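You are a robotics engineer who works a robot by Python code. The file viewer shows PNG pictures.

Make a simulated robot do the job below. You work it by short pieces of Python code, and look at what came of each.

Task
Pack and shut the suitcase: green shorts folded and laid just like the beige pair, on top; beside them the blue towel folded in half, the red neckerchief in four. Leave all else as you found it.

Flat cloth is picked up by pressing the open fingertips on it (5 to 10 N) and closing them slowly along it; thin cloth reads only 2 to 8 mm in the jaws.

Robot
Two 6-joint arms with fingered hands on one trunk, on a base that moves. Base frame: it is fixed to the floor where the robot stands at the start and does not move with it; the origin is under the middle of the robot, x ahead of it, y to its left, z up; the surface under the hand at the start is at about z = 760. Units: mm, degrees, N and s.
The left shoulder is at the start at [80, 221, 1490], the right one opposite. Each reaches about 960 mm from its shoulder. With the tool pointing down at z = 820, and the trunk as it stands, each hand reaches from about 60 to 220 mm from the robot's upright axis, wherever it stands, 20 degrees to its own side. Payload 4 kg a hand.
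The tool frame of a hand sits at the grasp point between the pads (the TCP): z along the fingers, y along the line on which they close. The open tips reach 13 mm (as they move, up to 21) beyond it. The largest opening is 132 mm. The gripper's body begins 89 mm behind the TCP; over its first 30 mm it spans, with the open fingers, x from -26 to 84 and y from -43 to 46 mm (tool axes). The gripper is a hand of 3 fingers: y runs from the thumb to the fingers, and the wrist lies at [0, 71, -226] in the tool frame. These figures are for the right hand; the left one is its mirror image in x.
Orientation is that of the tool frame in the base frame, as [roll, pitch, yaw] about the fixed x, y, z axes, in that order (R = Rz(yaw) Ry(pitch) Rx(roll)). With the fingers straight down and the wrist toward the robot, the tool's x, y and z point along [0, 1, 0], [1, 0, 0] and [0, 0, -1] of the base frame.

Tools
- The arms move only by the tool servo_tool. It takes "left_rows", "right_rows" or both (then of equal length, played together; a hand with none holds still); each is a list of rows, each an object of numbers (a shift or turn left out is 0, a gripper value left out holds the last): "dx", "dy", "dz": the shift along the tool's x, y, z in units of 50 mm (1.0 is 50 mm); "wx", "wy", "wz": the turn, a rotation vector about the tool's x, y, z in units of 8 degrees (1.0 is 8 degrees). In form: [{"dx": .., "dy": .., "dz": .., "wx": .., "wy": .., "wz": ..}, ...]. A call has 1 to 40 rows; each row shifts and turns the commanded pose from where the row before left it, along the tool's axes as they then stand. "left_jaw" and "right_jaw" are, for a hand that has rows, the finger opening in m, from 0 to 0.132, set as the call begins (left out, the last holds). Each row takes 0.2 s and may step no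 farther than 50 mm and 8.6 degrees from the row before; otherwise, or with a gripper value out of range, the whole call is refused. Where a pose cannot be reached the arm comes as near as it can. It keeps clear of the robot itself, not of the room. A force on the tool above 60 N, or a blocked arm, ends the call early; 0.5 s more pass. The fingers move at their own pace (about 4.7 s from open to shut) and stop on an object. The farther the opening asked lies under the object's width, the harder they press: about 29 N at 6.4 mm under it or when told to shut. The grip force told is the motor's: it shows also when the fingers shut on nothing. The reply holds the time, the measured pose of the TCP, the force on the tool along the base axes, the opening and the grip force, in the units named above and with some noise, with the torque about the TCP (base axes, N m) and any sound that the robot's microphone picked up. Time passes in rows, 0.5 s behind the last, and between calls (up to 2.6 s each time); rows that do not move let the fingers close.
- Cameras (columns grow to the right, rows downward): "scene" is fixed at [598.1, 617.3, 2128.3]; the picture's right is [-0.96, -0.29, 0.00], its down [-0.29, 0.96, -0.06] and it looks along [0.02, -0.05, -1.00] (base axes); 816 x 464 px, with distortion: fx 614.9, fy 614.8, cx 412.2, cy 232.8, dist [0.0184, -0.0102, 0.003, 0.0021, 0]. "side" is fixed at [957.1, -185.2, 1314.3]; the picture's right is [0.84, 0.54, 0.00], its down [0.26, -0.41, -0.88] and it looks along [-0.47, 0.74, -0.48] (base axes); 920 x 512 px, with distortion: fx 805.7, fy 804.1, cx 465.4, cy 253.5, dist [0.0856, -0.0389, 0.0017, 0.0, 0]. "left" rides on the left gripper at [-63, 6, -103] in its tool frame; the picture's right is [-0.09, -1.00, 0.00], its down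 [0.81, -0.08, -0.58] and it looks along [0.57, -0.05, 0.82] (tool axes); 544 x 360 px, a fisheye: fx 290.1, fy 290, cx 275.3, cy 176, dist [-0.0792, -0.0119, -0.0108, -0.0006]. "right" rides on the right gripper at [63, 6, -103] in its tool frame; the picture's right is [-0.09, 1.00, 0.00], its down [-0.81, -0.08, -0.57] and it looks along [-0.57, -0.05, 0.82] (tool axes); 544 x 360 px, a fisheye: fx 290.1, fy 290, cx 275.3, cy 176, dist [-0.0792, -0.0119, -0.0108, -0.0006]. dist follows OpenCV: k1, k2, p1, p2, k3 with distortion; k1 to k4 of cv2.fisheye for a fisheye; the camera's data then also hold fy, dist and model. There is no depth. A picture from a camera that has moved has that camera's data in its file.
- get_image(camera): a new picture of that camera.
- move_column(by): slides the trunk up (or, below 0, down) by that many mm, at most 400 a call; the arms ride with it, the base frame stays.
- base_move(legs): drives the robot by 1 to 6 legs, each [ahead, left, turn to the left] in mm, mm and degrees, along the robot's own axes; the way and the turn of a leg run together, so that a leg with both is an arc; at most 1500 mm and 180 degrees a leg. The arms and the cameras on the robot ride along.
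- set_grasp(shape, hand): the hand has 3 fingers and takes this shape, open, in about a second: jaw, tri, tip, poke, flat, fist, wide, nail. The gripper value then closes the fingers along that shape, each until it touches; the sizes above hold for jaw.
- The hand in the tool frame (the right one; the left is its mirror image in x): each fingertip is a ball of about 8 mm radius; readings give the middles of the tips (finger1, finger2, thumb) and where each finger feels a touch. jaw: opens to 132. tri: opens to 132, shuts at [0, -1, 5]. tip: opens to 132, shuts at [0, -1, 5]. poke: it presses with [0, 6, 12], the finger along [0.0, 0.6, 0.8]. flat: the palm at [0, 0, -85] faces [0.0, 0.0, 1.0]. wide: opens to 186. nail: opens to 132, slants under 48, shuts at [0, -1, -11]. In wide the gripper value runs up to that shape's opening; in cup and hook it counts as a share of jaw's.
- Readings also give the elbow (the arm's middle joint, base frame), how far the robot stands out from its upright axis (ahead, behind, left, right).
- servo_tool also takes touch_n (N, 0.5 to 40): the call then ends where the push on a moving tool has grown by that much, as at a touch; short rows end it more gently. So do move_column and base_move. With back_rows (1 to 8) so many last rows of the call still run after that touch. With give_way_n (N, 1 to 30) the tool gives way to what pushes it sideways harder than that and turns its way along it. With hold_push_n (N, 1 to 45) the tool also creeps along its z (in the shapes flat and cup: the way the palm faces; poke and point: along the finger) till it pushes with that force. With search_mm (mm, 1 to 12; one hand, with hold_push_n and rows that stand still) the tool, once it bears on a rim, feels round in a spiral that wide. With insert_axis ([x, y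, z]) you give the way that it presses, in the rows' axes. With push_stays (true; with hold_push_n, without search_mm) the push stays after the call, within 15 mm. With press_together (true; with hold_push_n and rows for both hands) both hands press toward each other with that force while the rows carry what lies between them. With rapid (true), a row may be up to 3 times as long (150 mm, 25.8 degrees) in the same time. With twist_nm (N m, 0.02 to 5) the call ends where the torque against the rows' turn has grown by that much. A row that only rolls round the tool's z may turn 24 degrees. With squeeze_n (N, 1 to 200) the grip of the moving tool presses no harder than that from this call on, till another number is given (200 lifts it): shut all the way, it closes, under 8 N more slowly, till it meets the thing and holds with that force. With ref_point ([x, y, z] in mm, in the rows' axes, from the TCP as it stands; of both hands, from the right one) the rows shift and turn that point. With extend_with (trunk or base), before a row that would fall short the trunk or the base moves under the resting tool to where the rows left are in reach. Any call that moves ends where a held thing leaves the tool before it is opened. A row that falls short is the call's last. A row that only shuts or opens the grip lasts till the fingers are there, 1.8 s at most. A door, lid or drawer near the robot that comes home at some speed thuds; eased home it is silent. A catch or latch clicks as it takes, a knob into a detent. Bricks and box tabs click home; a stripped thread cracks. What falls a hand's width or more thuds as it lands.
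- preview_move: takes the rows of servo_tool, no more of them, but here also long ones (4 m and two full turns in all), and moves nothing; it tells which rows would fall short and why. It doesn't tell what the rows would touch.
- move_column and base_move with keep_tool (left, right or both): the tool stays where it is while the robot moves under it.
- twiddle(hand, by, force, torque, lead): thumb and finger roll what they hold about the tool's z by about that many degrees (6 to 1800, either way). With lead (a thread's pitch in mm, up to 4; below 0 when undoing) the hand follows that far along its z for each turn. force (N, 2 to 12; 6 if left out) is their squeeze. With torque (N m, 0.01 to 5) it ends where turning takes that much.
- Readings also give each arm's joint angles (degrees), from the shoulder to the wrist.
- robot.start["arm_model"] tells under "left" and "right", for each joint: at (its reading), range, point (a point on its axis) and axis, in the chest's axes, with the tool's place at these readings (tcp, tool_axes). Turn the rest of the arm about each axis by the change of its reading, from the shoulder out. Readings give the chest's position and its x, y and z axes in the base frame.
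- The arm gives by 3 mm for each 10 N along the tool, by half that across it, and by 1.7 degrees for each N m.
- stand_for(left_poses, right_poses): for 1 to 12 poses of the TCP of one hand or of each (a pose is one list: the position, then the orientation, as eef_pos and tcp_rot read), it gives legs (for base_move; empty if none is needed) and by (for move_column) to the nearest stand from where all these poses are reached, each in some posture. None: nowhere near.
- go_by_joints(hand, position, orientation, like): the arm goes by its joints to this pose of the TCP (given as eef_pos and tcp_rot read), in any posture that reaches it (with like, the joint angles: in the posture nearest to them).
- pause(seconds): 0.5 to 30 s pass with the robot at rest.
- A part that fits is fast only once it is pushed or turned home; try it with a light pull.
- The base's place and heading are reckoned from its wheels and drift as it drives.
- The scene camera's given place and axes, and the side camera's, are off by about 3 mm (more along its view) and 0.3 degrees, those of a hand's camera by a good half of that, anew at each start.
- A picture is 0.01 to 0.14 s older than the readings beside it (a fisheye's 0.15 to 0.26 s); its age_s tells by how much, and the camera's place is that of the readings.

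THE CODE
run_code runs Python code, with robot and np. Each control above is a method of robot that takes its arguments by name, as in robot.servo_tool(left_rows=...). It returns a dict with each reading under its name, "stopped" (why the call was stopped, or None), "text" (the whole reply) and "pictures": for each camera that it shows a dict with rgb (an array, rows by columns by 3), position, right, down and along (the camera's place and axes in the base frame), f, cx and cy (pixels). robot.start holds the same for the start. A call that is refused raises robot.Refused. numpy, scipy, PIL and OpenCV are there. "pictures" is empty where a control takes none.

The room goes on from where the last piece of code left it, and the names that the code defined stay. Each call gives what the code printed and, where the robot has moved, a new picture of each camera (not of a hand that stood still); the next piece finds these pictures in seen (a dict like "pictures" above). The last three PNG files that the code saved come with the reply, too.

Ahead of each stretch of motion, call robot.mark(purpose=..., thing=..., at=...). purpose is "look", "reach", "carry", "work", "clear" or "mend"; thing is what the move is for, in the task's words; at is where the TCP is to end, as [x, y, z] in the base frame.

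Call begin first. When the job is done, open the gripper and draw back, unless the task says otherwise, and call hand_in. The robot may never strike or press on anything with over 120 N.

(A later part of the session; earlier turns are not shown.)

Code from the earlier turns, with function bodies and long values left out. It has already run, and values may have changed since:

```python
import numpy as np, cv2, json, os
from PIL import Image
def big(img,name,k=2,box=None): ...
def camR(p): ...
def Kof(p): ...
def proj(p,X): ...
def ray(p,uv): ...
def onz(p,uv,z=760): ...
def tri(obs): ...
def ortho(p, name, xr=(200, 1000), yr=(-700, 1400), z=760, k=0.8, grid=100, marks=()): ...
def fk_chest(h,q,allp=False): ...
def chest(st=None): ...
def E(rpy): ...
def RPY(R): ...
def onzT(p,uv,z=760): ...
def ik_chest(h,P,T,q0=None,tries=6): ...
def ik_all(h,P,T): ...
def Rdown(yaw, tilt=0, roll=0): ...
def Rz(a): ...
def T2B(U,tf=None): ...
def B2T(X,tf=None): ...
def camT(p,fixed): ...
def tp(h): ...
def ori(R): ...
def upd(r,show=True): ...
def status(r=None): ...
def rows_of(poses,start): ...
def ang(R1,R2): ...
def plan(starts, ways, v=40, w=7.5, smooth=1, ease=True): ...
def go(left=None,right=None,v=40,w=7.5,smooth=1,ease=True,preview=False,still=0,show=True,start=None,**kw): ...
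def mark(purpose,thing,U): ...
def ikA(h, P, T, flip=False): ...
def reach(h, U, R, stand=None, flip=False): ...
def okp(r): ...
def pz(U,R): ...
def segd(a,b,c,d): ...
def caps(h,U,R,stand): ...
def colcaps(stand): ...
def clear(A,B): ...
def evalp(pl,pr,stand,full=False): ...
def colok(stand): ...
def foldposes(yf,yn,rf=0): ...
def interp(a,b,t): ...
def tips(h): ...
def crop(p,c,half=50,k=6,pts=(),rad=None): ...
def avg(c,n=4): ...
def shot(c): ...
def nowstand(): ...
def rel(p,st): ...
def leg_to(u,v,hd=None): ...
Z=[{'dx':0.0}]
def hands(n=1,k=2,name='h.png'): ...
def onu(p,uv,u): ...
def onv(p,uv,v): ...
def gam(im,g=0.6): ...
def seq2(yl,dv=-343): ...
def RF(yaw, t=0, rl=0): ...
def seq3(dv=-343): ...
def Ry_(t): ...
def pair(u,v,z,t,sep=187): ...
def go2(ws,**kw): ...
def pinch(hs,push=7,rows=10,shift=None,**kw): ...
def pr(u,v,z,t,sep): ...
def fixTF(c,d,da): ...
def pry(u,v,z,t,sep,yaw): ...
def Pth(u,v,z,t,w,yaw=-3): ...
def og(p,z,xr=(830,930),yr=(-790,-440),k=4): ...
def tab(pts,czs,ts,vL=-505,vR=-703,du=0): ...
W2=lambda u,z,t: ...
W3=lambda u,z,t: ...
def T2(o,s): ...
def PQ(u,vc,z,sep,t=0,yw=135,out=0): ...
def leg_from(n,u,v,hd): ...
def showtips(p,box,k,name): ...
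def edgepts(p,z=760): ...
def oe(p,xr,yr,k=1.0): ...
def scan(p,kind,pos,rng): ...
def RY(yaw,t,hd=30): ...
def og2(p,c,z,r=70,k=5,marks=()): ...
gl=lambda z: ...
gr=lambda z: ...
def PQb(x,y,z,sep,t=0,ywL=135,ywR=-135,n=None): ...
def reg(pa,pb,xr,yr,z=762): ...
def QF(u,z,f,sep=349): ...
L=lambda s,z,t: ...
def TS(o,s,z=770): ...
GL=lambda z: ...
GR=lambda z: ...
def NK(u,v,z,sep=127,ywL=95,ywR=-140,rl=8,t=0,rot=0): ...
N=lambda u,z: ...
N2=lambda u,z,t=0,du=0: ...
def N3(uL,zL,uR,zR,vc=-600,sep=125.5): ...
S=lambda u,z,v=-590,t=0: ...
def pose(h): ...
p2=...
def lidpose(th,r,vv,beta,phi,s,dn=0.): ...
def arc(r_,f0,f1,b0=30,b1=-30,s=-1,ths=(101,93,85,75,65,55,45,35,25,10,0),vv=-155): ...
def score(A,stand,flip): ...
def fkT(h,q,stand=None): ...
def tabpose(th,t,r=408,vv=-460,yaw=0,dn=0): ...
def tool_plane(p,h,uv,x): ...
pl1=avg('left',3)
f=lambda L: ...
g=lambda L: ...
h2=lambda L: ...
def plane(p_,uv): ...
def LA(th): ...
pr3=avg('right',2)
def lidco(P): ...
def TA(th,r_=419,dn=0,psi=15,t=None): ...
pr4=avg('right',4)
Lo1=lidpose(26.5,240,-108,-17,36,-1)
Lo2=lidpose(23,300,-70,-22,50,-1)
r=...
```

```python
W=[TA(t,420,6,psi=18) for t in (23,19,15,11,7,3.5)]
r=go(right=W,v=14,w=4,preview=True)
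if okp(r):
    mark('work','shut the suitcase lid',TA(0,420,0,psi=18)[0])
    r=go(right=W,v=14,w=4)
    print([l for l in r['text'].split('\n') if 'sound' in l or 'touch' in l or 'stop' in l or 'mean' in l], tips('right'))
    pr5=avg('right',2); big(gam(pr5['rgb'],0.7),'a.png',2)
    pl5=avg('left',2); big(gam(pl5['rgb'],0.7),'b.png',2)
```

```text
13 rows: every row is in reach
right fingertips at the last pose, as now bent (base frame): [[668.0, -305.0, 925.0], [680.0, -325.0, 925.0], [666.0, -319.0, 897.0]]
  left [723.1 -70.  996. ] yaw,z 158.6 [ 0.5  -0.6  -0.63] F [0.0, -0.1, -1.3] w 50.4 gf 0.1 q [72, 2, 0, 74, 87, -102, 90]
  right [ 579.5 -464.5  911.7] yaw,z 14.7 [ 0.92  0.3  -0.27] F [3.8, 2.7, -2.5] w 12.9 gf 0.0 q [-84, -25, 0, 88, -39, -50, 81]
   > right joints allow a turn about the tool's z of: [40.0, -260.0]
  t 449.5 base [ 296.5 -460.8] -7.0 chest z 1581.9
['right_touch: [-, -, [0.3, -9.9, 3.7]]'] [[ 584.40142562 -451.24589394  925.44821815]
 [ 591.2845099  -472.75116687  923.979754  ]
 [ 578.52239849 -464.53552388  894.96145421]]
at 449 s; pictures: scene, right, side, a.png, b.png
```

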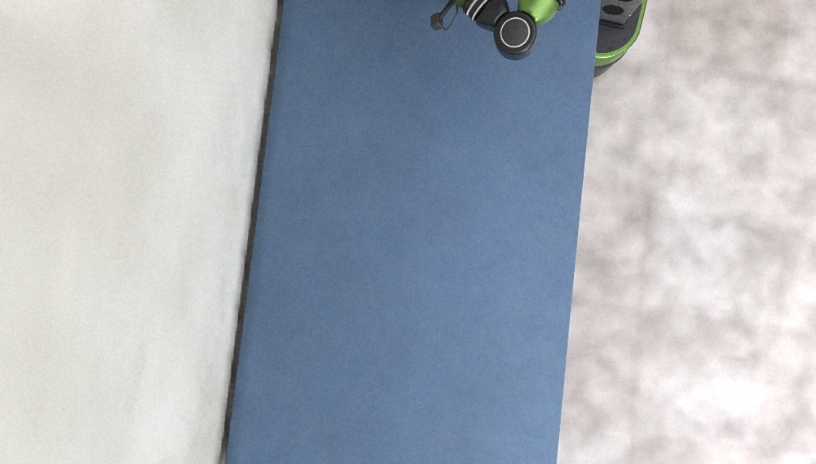

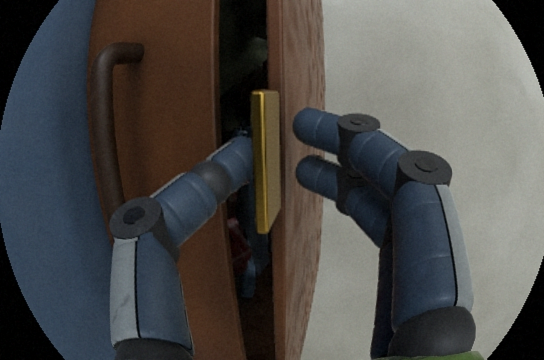

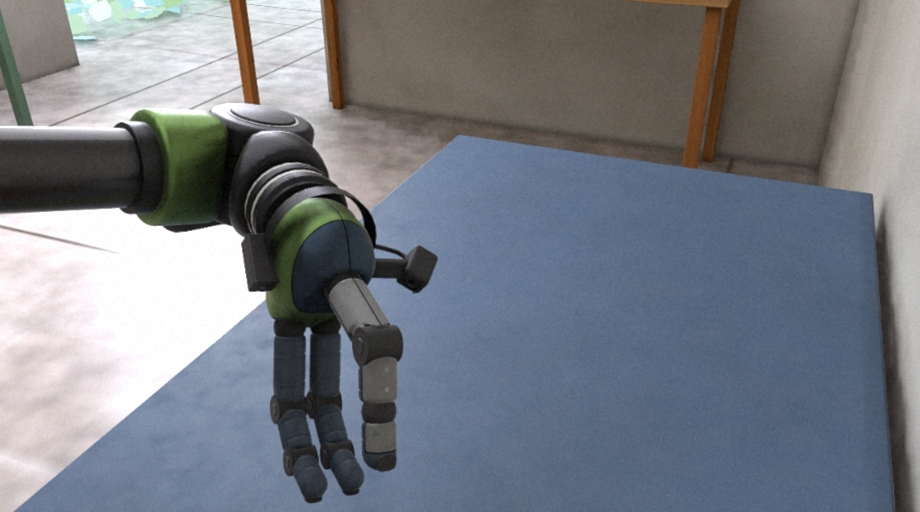

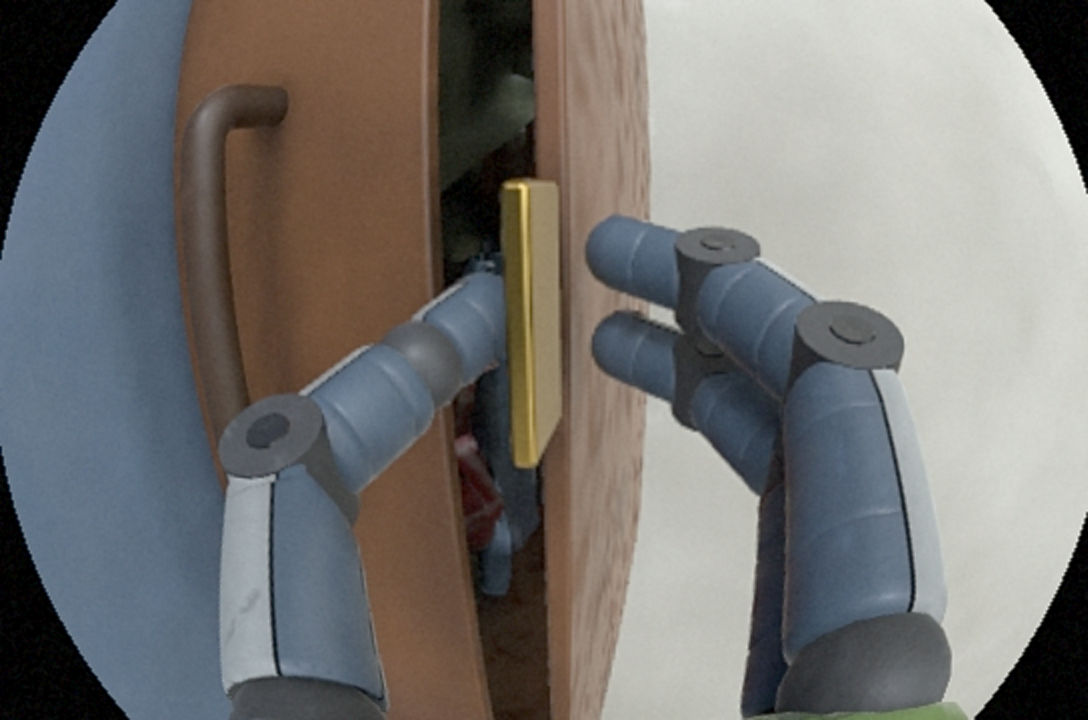

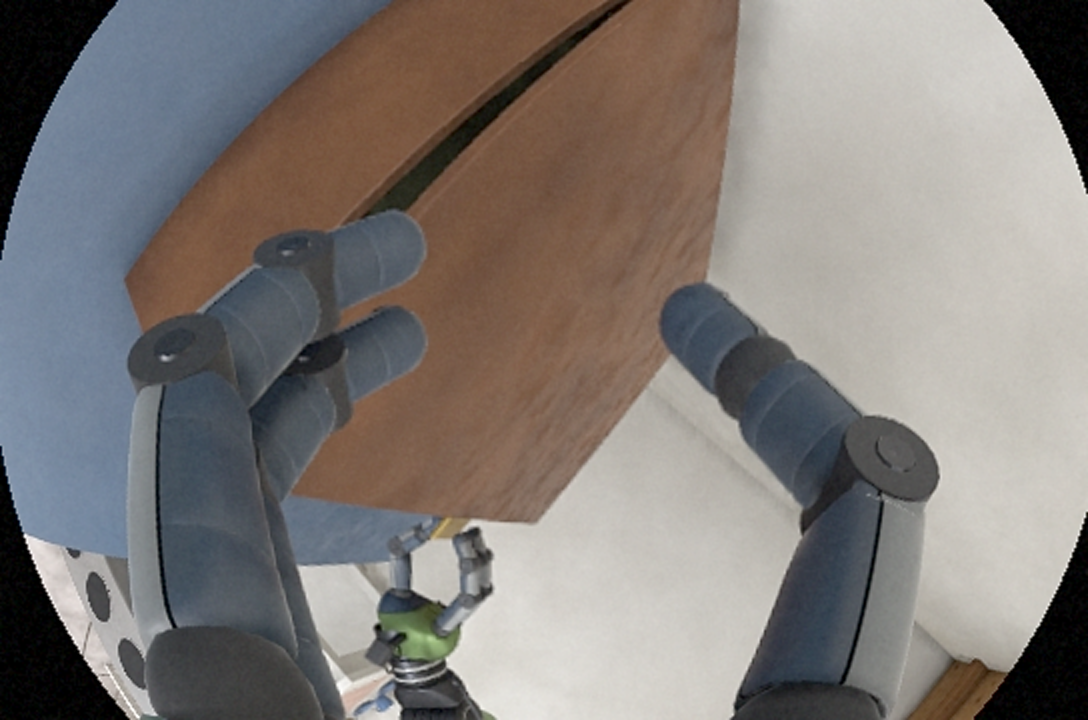

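```python
r=go(right=[TA(0,420,6,psi=18),TA(0,420,-10,psi=18)],v=3.5,touch_n=9)
print([l for l in r['text'].split('\n') if 'sound' in l or 'touch' in l or 'stop' in l or 'mean' in l or 'click' in l or 'thud' in l], tips('right'), r.keys())
pr5=avg('right',2); big(gam(pr5['rgb'],0.7),'a.png',2)
pl5=avg('left',2); big(gam(pl5['rgb'],0.7),'b.png',2)
```

```text
left [722.2 -70.3 996.4] yaw,z 158.7 [ 0.5  -0.6  -0.62] F [0.2, 0.0, -1.3] w 50.4 gf 0.1 q [72, 2, 0, 74, 87, -102, 90]
  right [ 575.1 -464.6  872.6] yaw,z 18.3 [ 0.93  0.3  -0.23] F [1.6, -0.8, 7.9] w 13.3 gf 0.1 q [-86, -20, 0, 76, -46, -47, 92]
   > right joints allow a turn about the tool's z of: [30.0, -110.0]
  t 452.7 base [ 296.5 -460.8] -7.0 chest z 1582.0
['right_touch: [[12.5, 12.0, 8.5], [-11.1, 12.5, 7.8], -]'] [[ 581.20119968 -449.54390205  888.19282823]
 [ 587.88072459 -472.92178565  888.63836738]
 [ 575.6185741  -464.11970961  857.03452074]] dict_keys(['stopped', 'text', 'time_s', 'left_eef_pos', 'left_tcp_rot', 'left_contact_force', 'left_moment', 'left_gripper_width', 'left_gripper_force', 'left_shape', 'left_fingertips', 'left_joint angles', 'left_elbow', 'right_eef_pos', 'right_tcp_rot', 'right_contact_force', 'right_moment', 'right_gripper_width', 'right_gripper_force', 'right_shape', 'right_fingertips', 'right_touch', 'right_joint angles', 'right_elbow', "right joints allow a turn about the tool's z of", 'trunk travel left (down, up)', 'robot x, y, heading', 'stands out', 'chest position', 'chest axes', 'pictures'])
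at 453 s; pictures: scene, right, side, a.png, b.png
```

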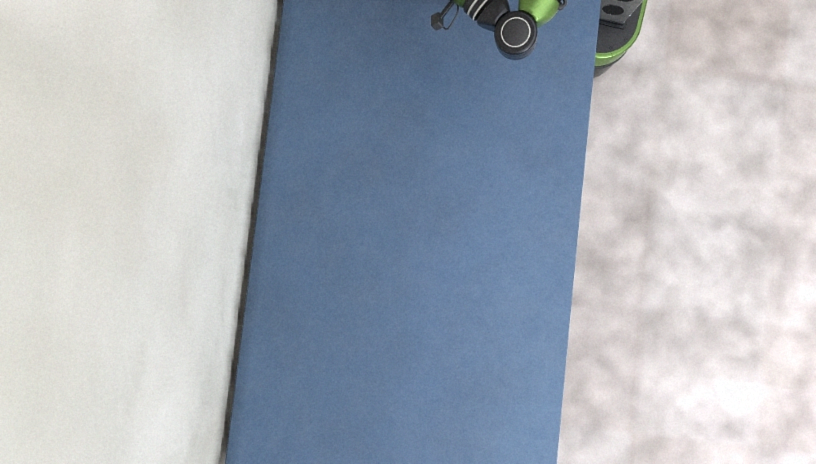

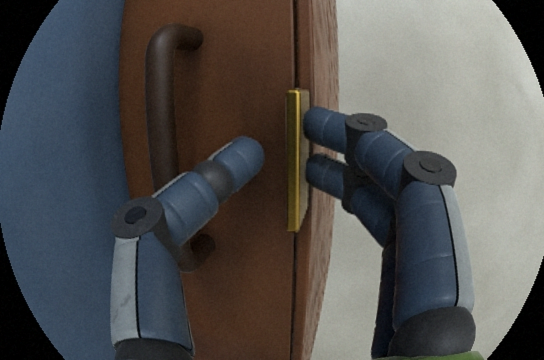

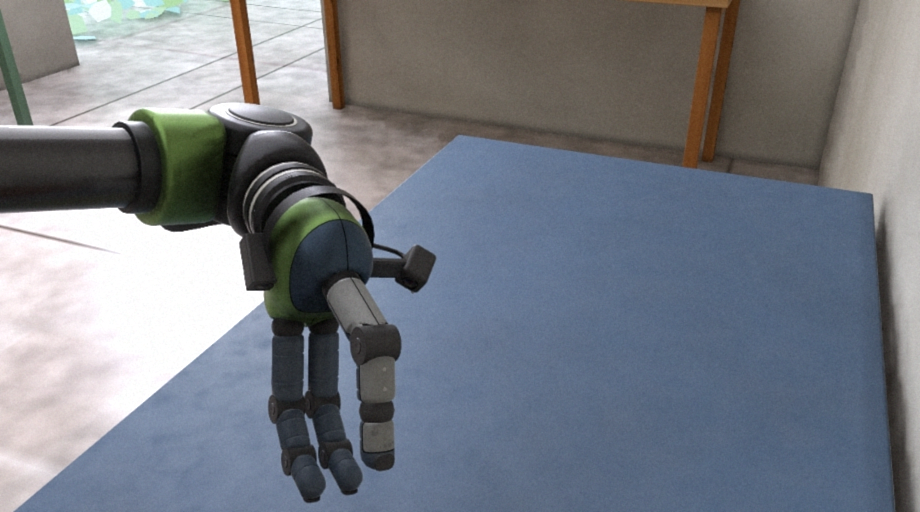

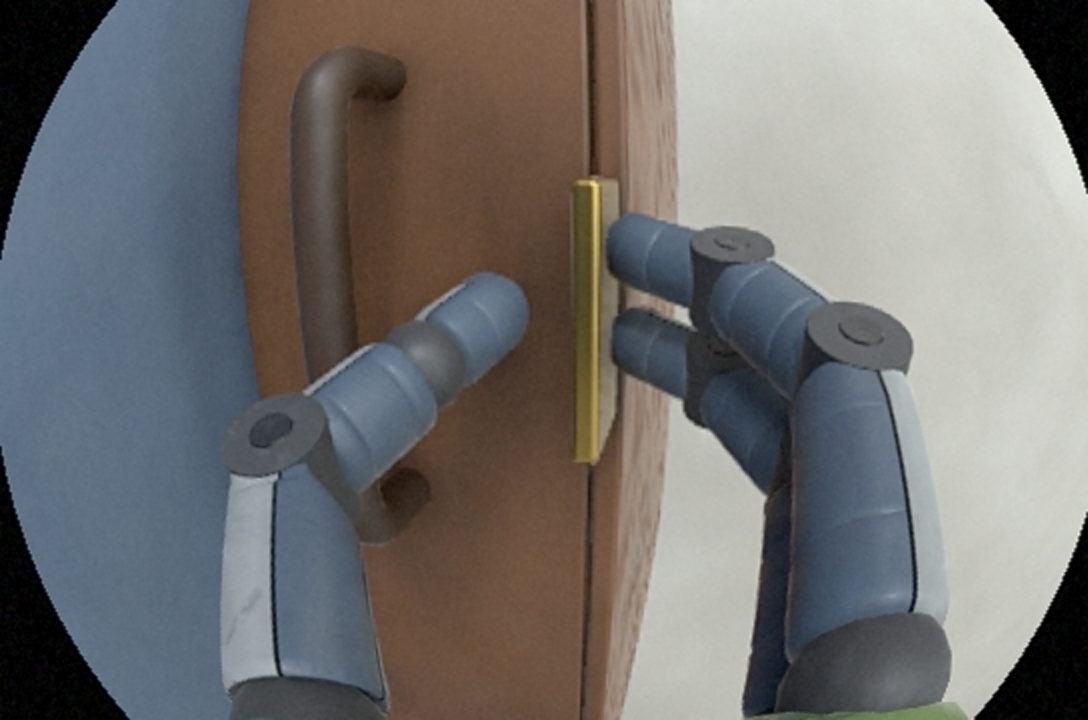

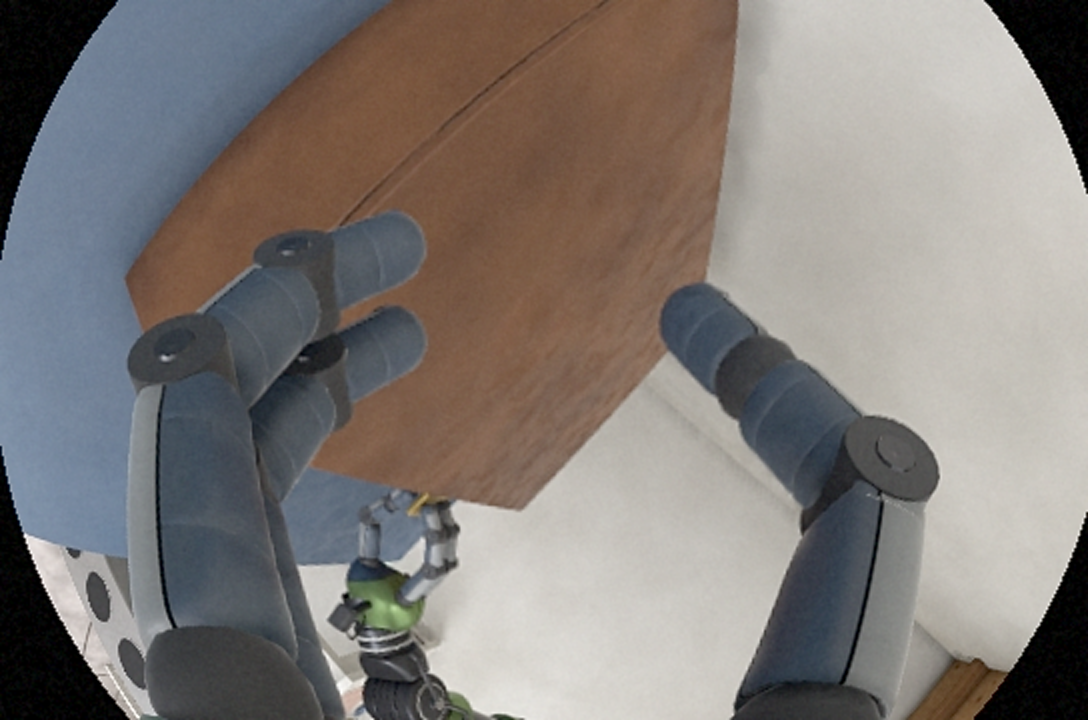

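```python
A1=TA(0,424,2,psi=18); A2=TA(0,462,6,psi=24); A2=(A2[0]+np.array([0,-18,0]),A2[1]); A3=(np.array([500,-580,975.]),Rz(30)@RF(0,58))
Pl,Rl=tp('left'); Lb=(Pl+np.array([-110,30,25]),Rl)
print(reach('right',*A2),reach('right',*A3),reach('left',*Lb),evalp(Lb,A3,nowstand(),True))
r=go(right=[A1,A2],v=10,preview=True); ok1=okp(r)
r=go(right=[A1,A2,A3],left=[Lb],v=25,preview=True)
if ok1 and okp(r):
    mark('clear','suitcase lid',A3[0])
    r=go(right=[A1,A2],v=12,right_jaw=0.045,ease=False)
    r=go(right=[A3],left=[Lb],v=30,right_jaw=0.1,left_jaw=0.1)
    pr6=avg('right',2); big(gam(pr6['rgb'],0.7),'a.png',2)
    pl6=avg('left',2); big(gam(pl6['rgb'],0.7),'b.png',2)
```

```text
(12.1, [-95, -27, 0, 83, -45, -48, 92]) (15.5, [-66, -51, 0, 119, -11, -53, 35]) (-3.9, [89, 0, 0, 80, 84, -119, 93]) (-3.4, 115)
7 rows: every row is in reach
right fingertips at the last pose, as now bent (base frame): [[629.0, -329.0, 900.0], [644.0, -348.0, 900.0], [628.0, -345.0, 869.0]]
Traceback (most recent call last):
  File "code183", line 5, in <module>
    r=go(right=[A1,A2,A3],left=[Lb],v=25,preview=True)
  File "code5", line 70, in go
    pl=plan(st,ways,v,w,smooth,ease); rows={h:rows_of(pl[h],st[h])+[{'dx':0.0}]*still for h in ways}
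  File "code5", line 58, in plan
    PP=np.array([x[0] for x in W[h]]); sl=Slerp(T,Rot.from_matrix([x[1] for x in W[h]]))
                                          ~~~~~^^^^^^^^^^^^^^^^^^^^^^^^^^^^^^^^^^^^^^^^^
ValueError: Expected number of rotations to be equal to number of timestamps given, got 4 rotations and 2 timestamps.
at 453 s; pictures: scene, side
```

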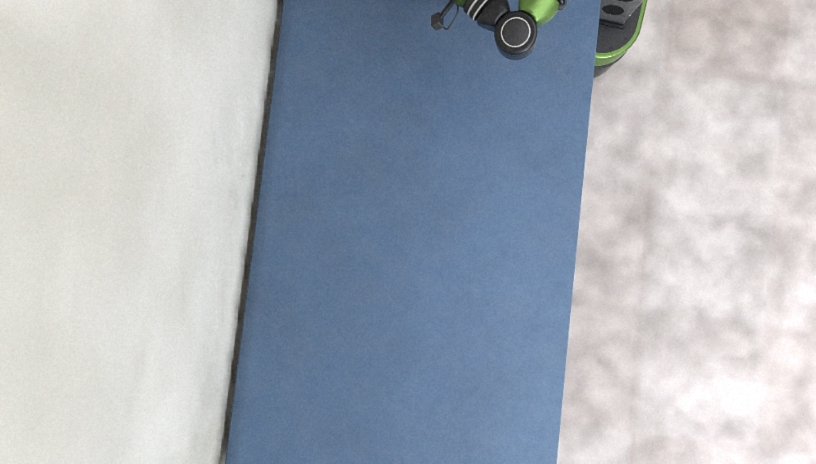

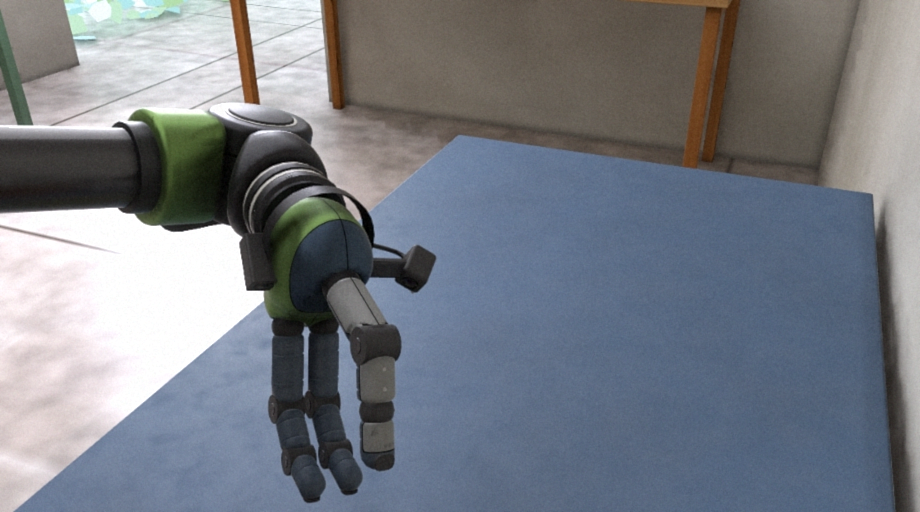

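```python
r=go(right=[A1,A2,A3],v=16,preview=True)
if okp(r):
    mark('clear','suitcase lid',A3[0])
    r=go(right=[A1,A2,A3],v=16,right_jaw=0.055)
    print([l for l in r['text'].split('\n') if 'sound' in l or 'touch' in l or 'stop' in l or 'thud' in l])
    pr6=avg('right',2); big(gam(pr6['rgb'],0.7),'a.png',2)
    pl6=avg('left',2); big(gam(pl6['rgb'],0.7),'b.png',2)
```

```text
13 rows: every row is in reach
right fingertips at the last pose, as now bent (base frame): [[618.0, -429.0, 986.0], [634.0, -447.0, 986.0], [612.0, -451.0, 959.0]]
  left [722.1 -70.4 997.1] yaw,z 158.7 [ 0.5  -0.6  -0.62] F [-0.5, -0.1, -0.8] w 50.4 gf 0.0 q [72, 2, 0, 74, 87, -102, 90]
  right [ 502.6 -579.9  973.8] yaw,z 30.1 [ 0.73  0.43 -0.53] F [2.1, 1.2, 0.2] w 54.9 gf 0.1 q [-69, -51, 0, 119, -11, -54, 37]
   > right joints allow a turn about the tool's z of: [40.0, -40.0]
  t 456.5 base [ 296.5 -460.8] -7.0 chest z 1581.9
[]
at 457 s; pictures: scene, right, side, a.png, b.png
```

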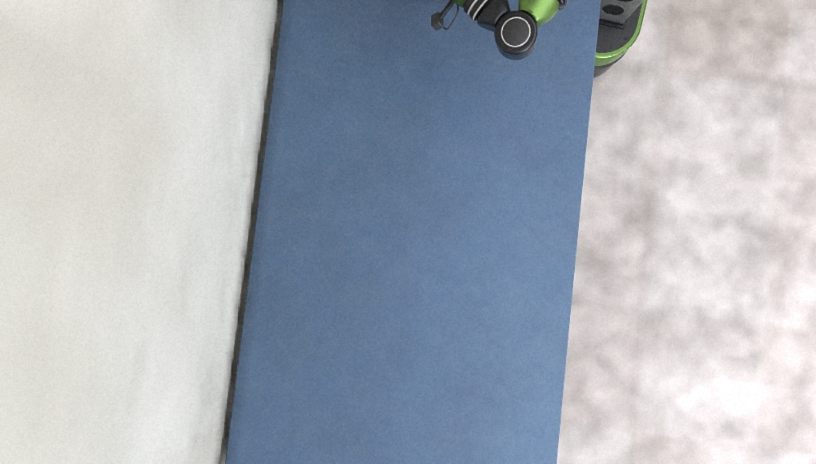

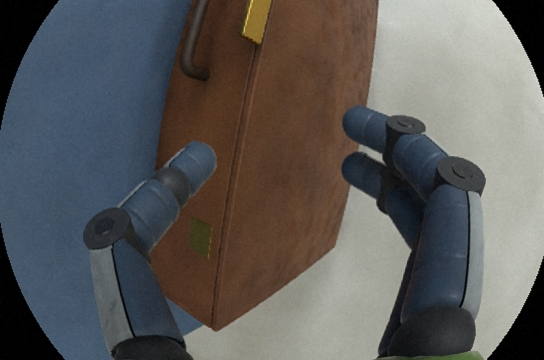

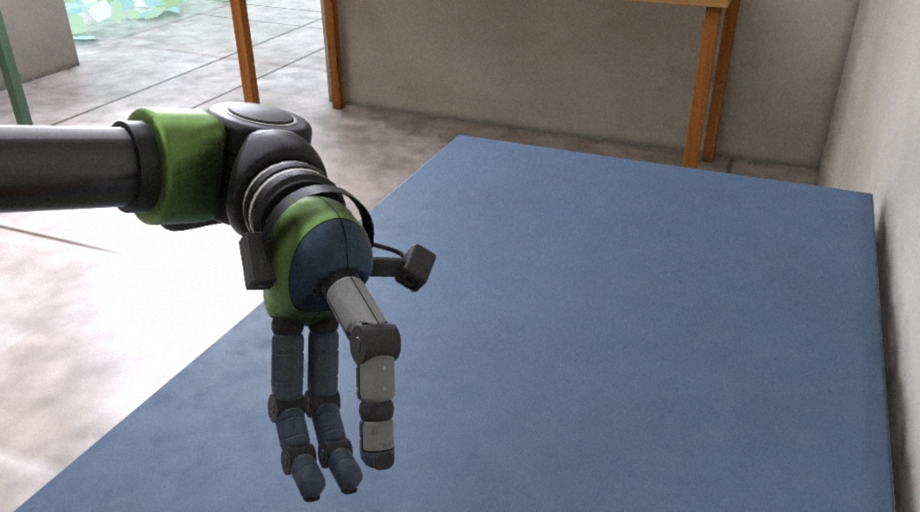

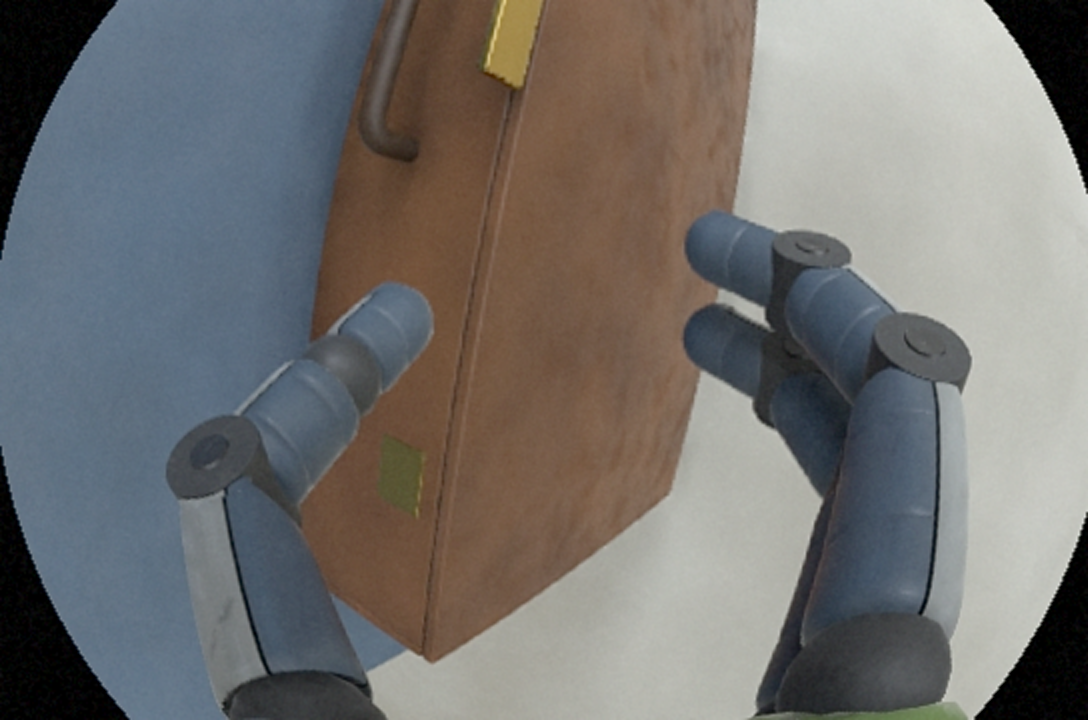

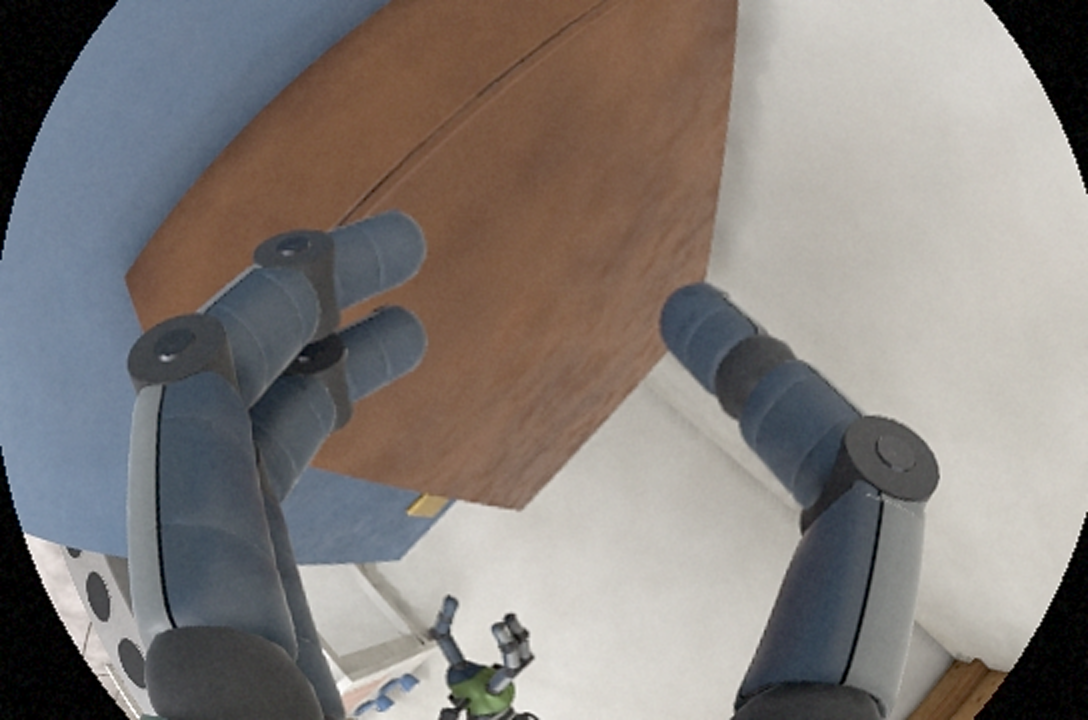

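```python
pr7=avg('right',5); big(gam(pr7['rgb'],0.6),'a.png',9,(165,195,255,285))
```

```text
at 457 s; pictures: a.png
```

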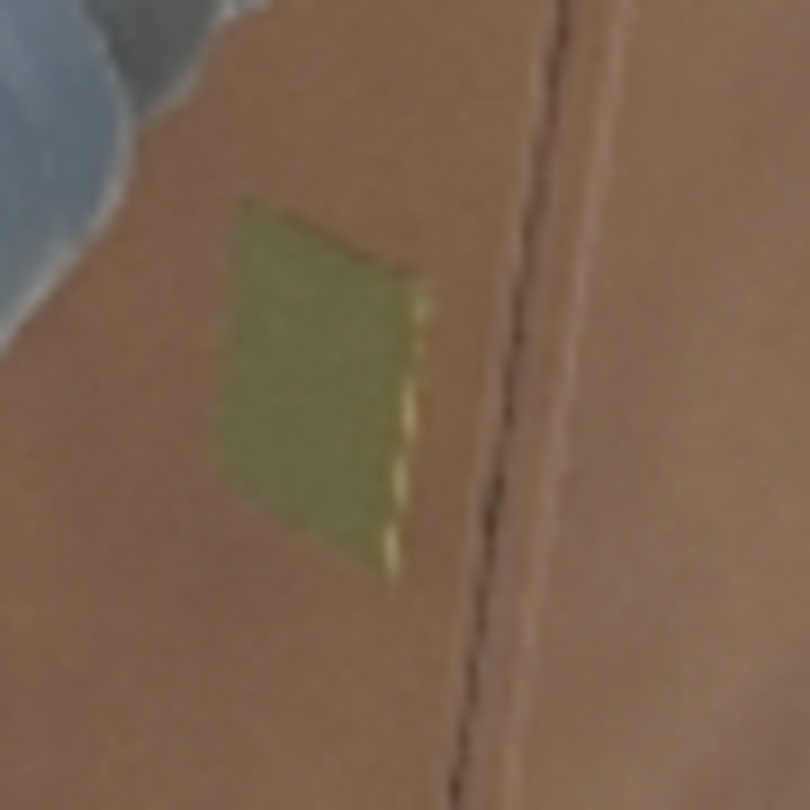

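Request:
hand_in()

```text
Handed in.
```

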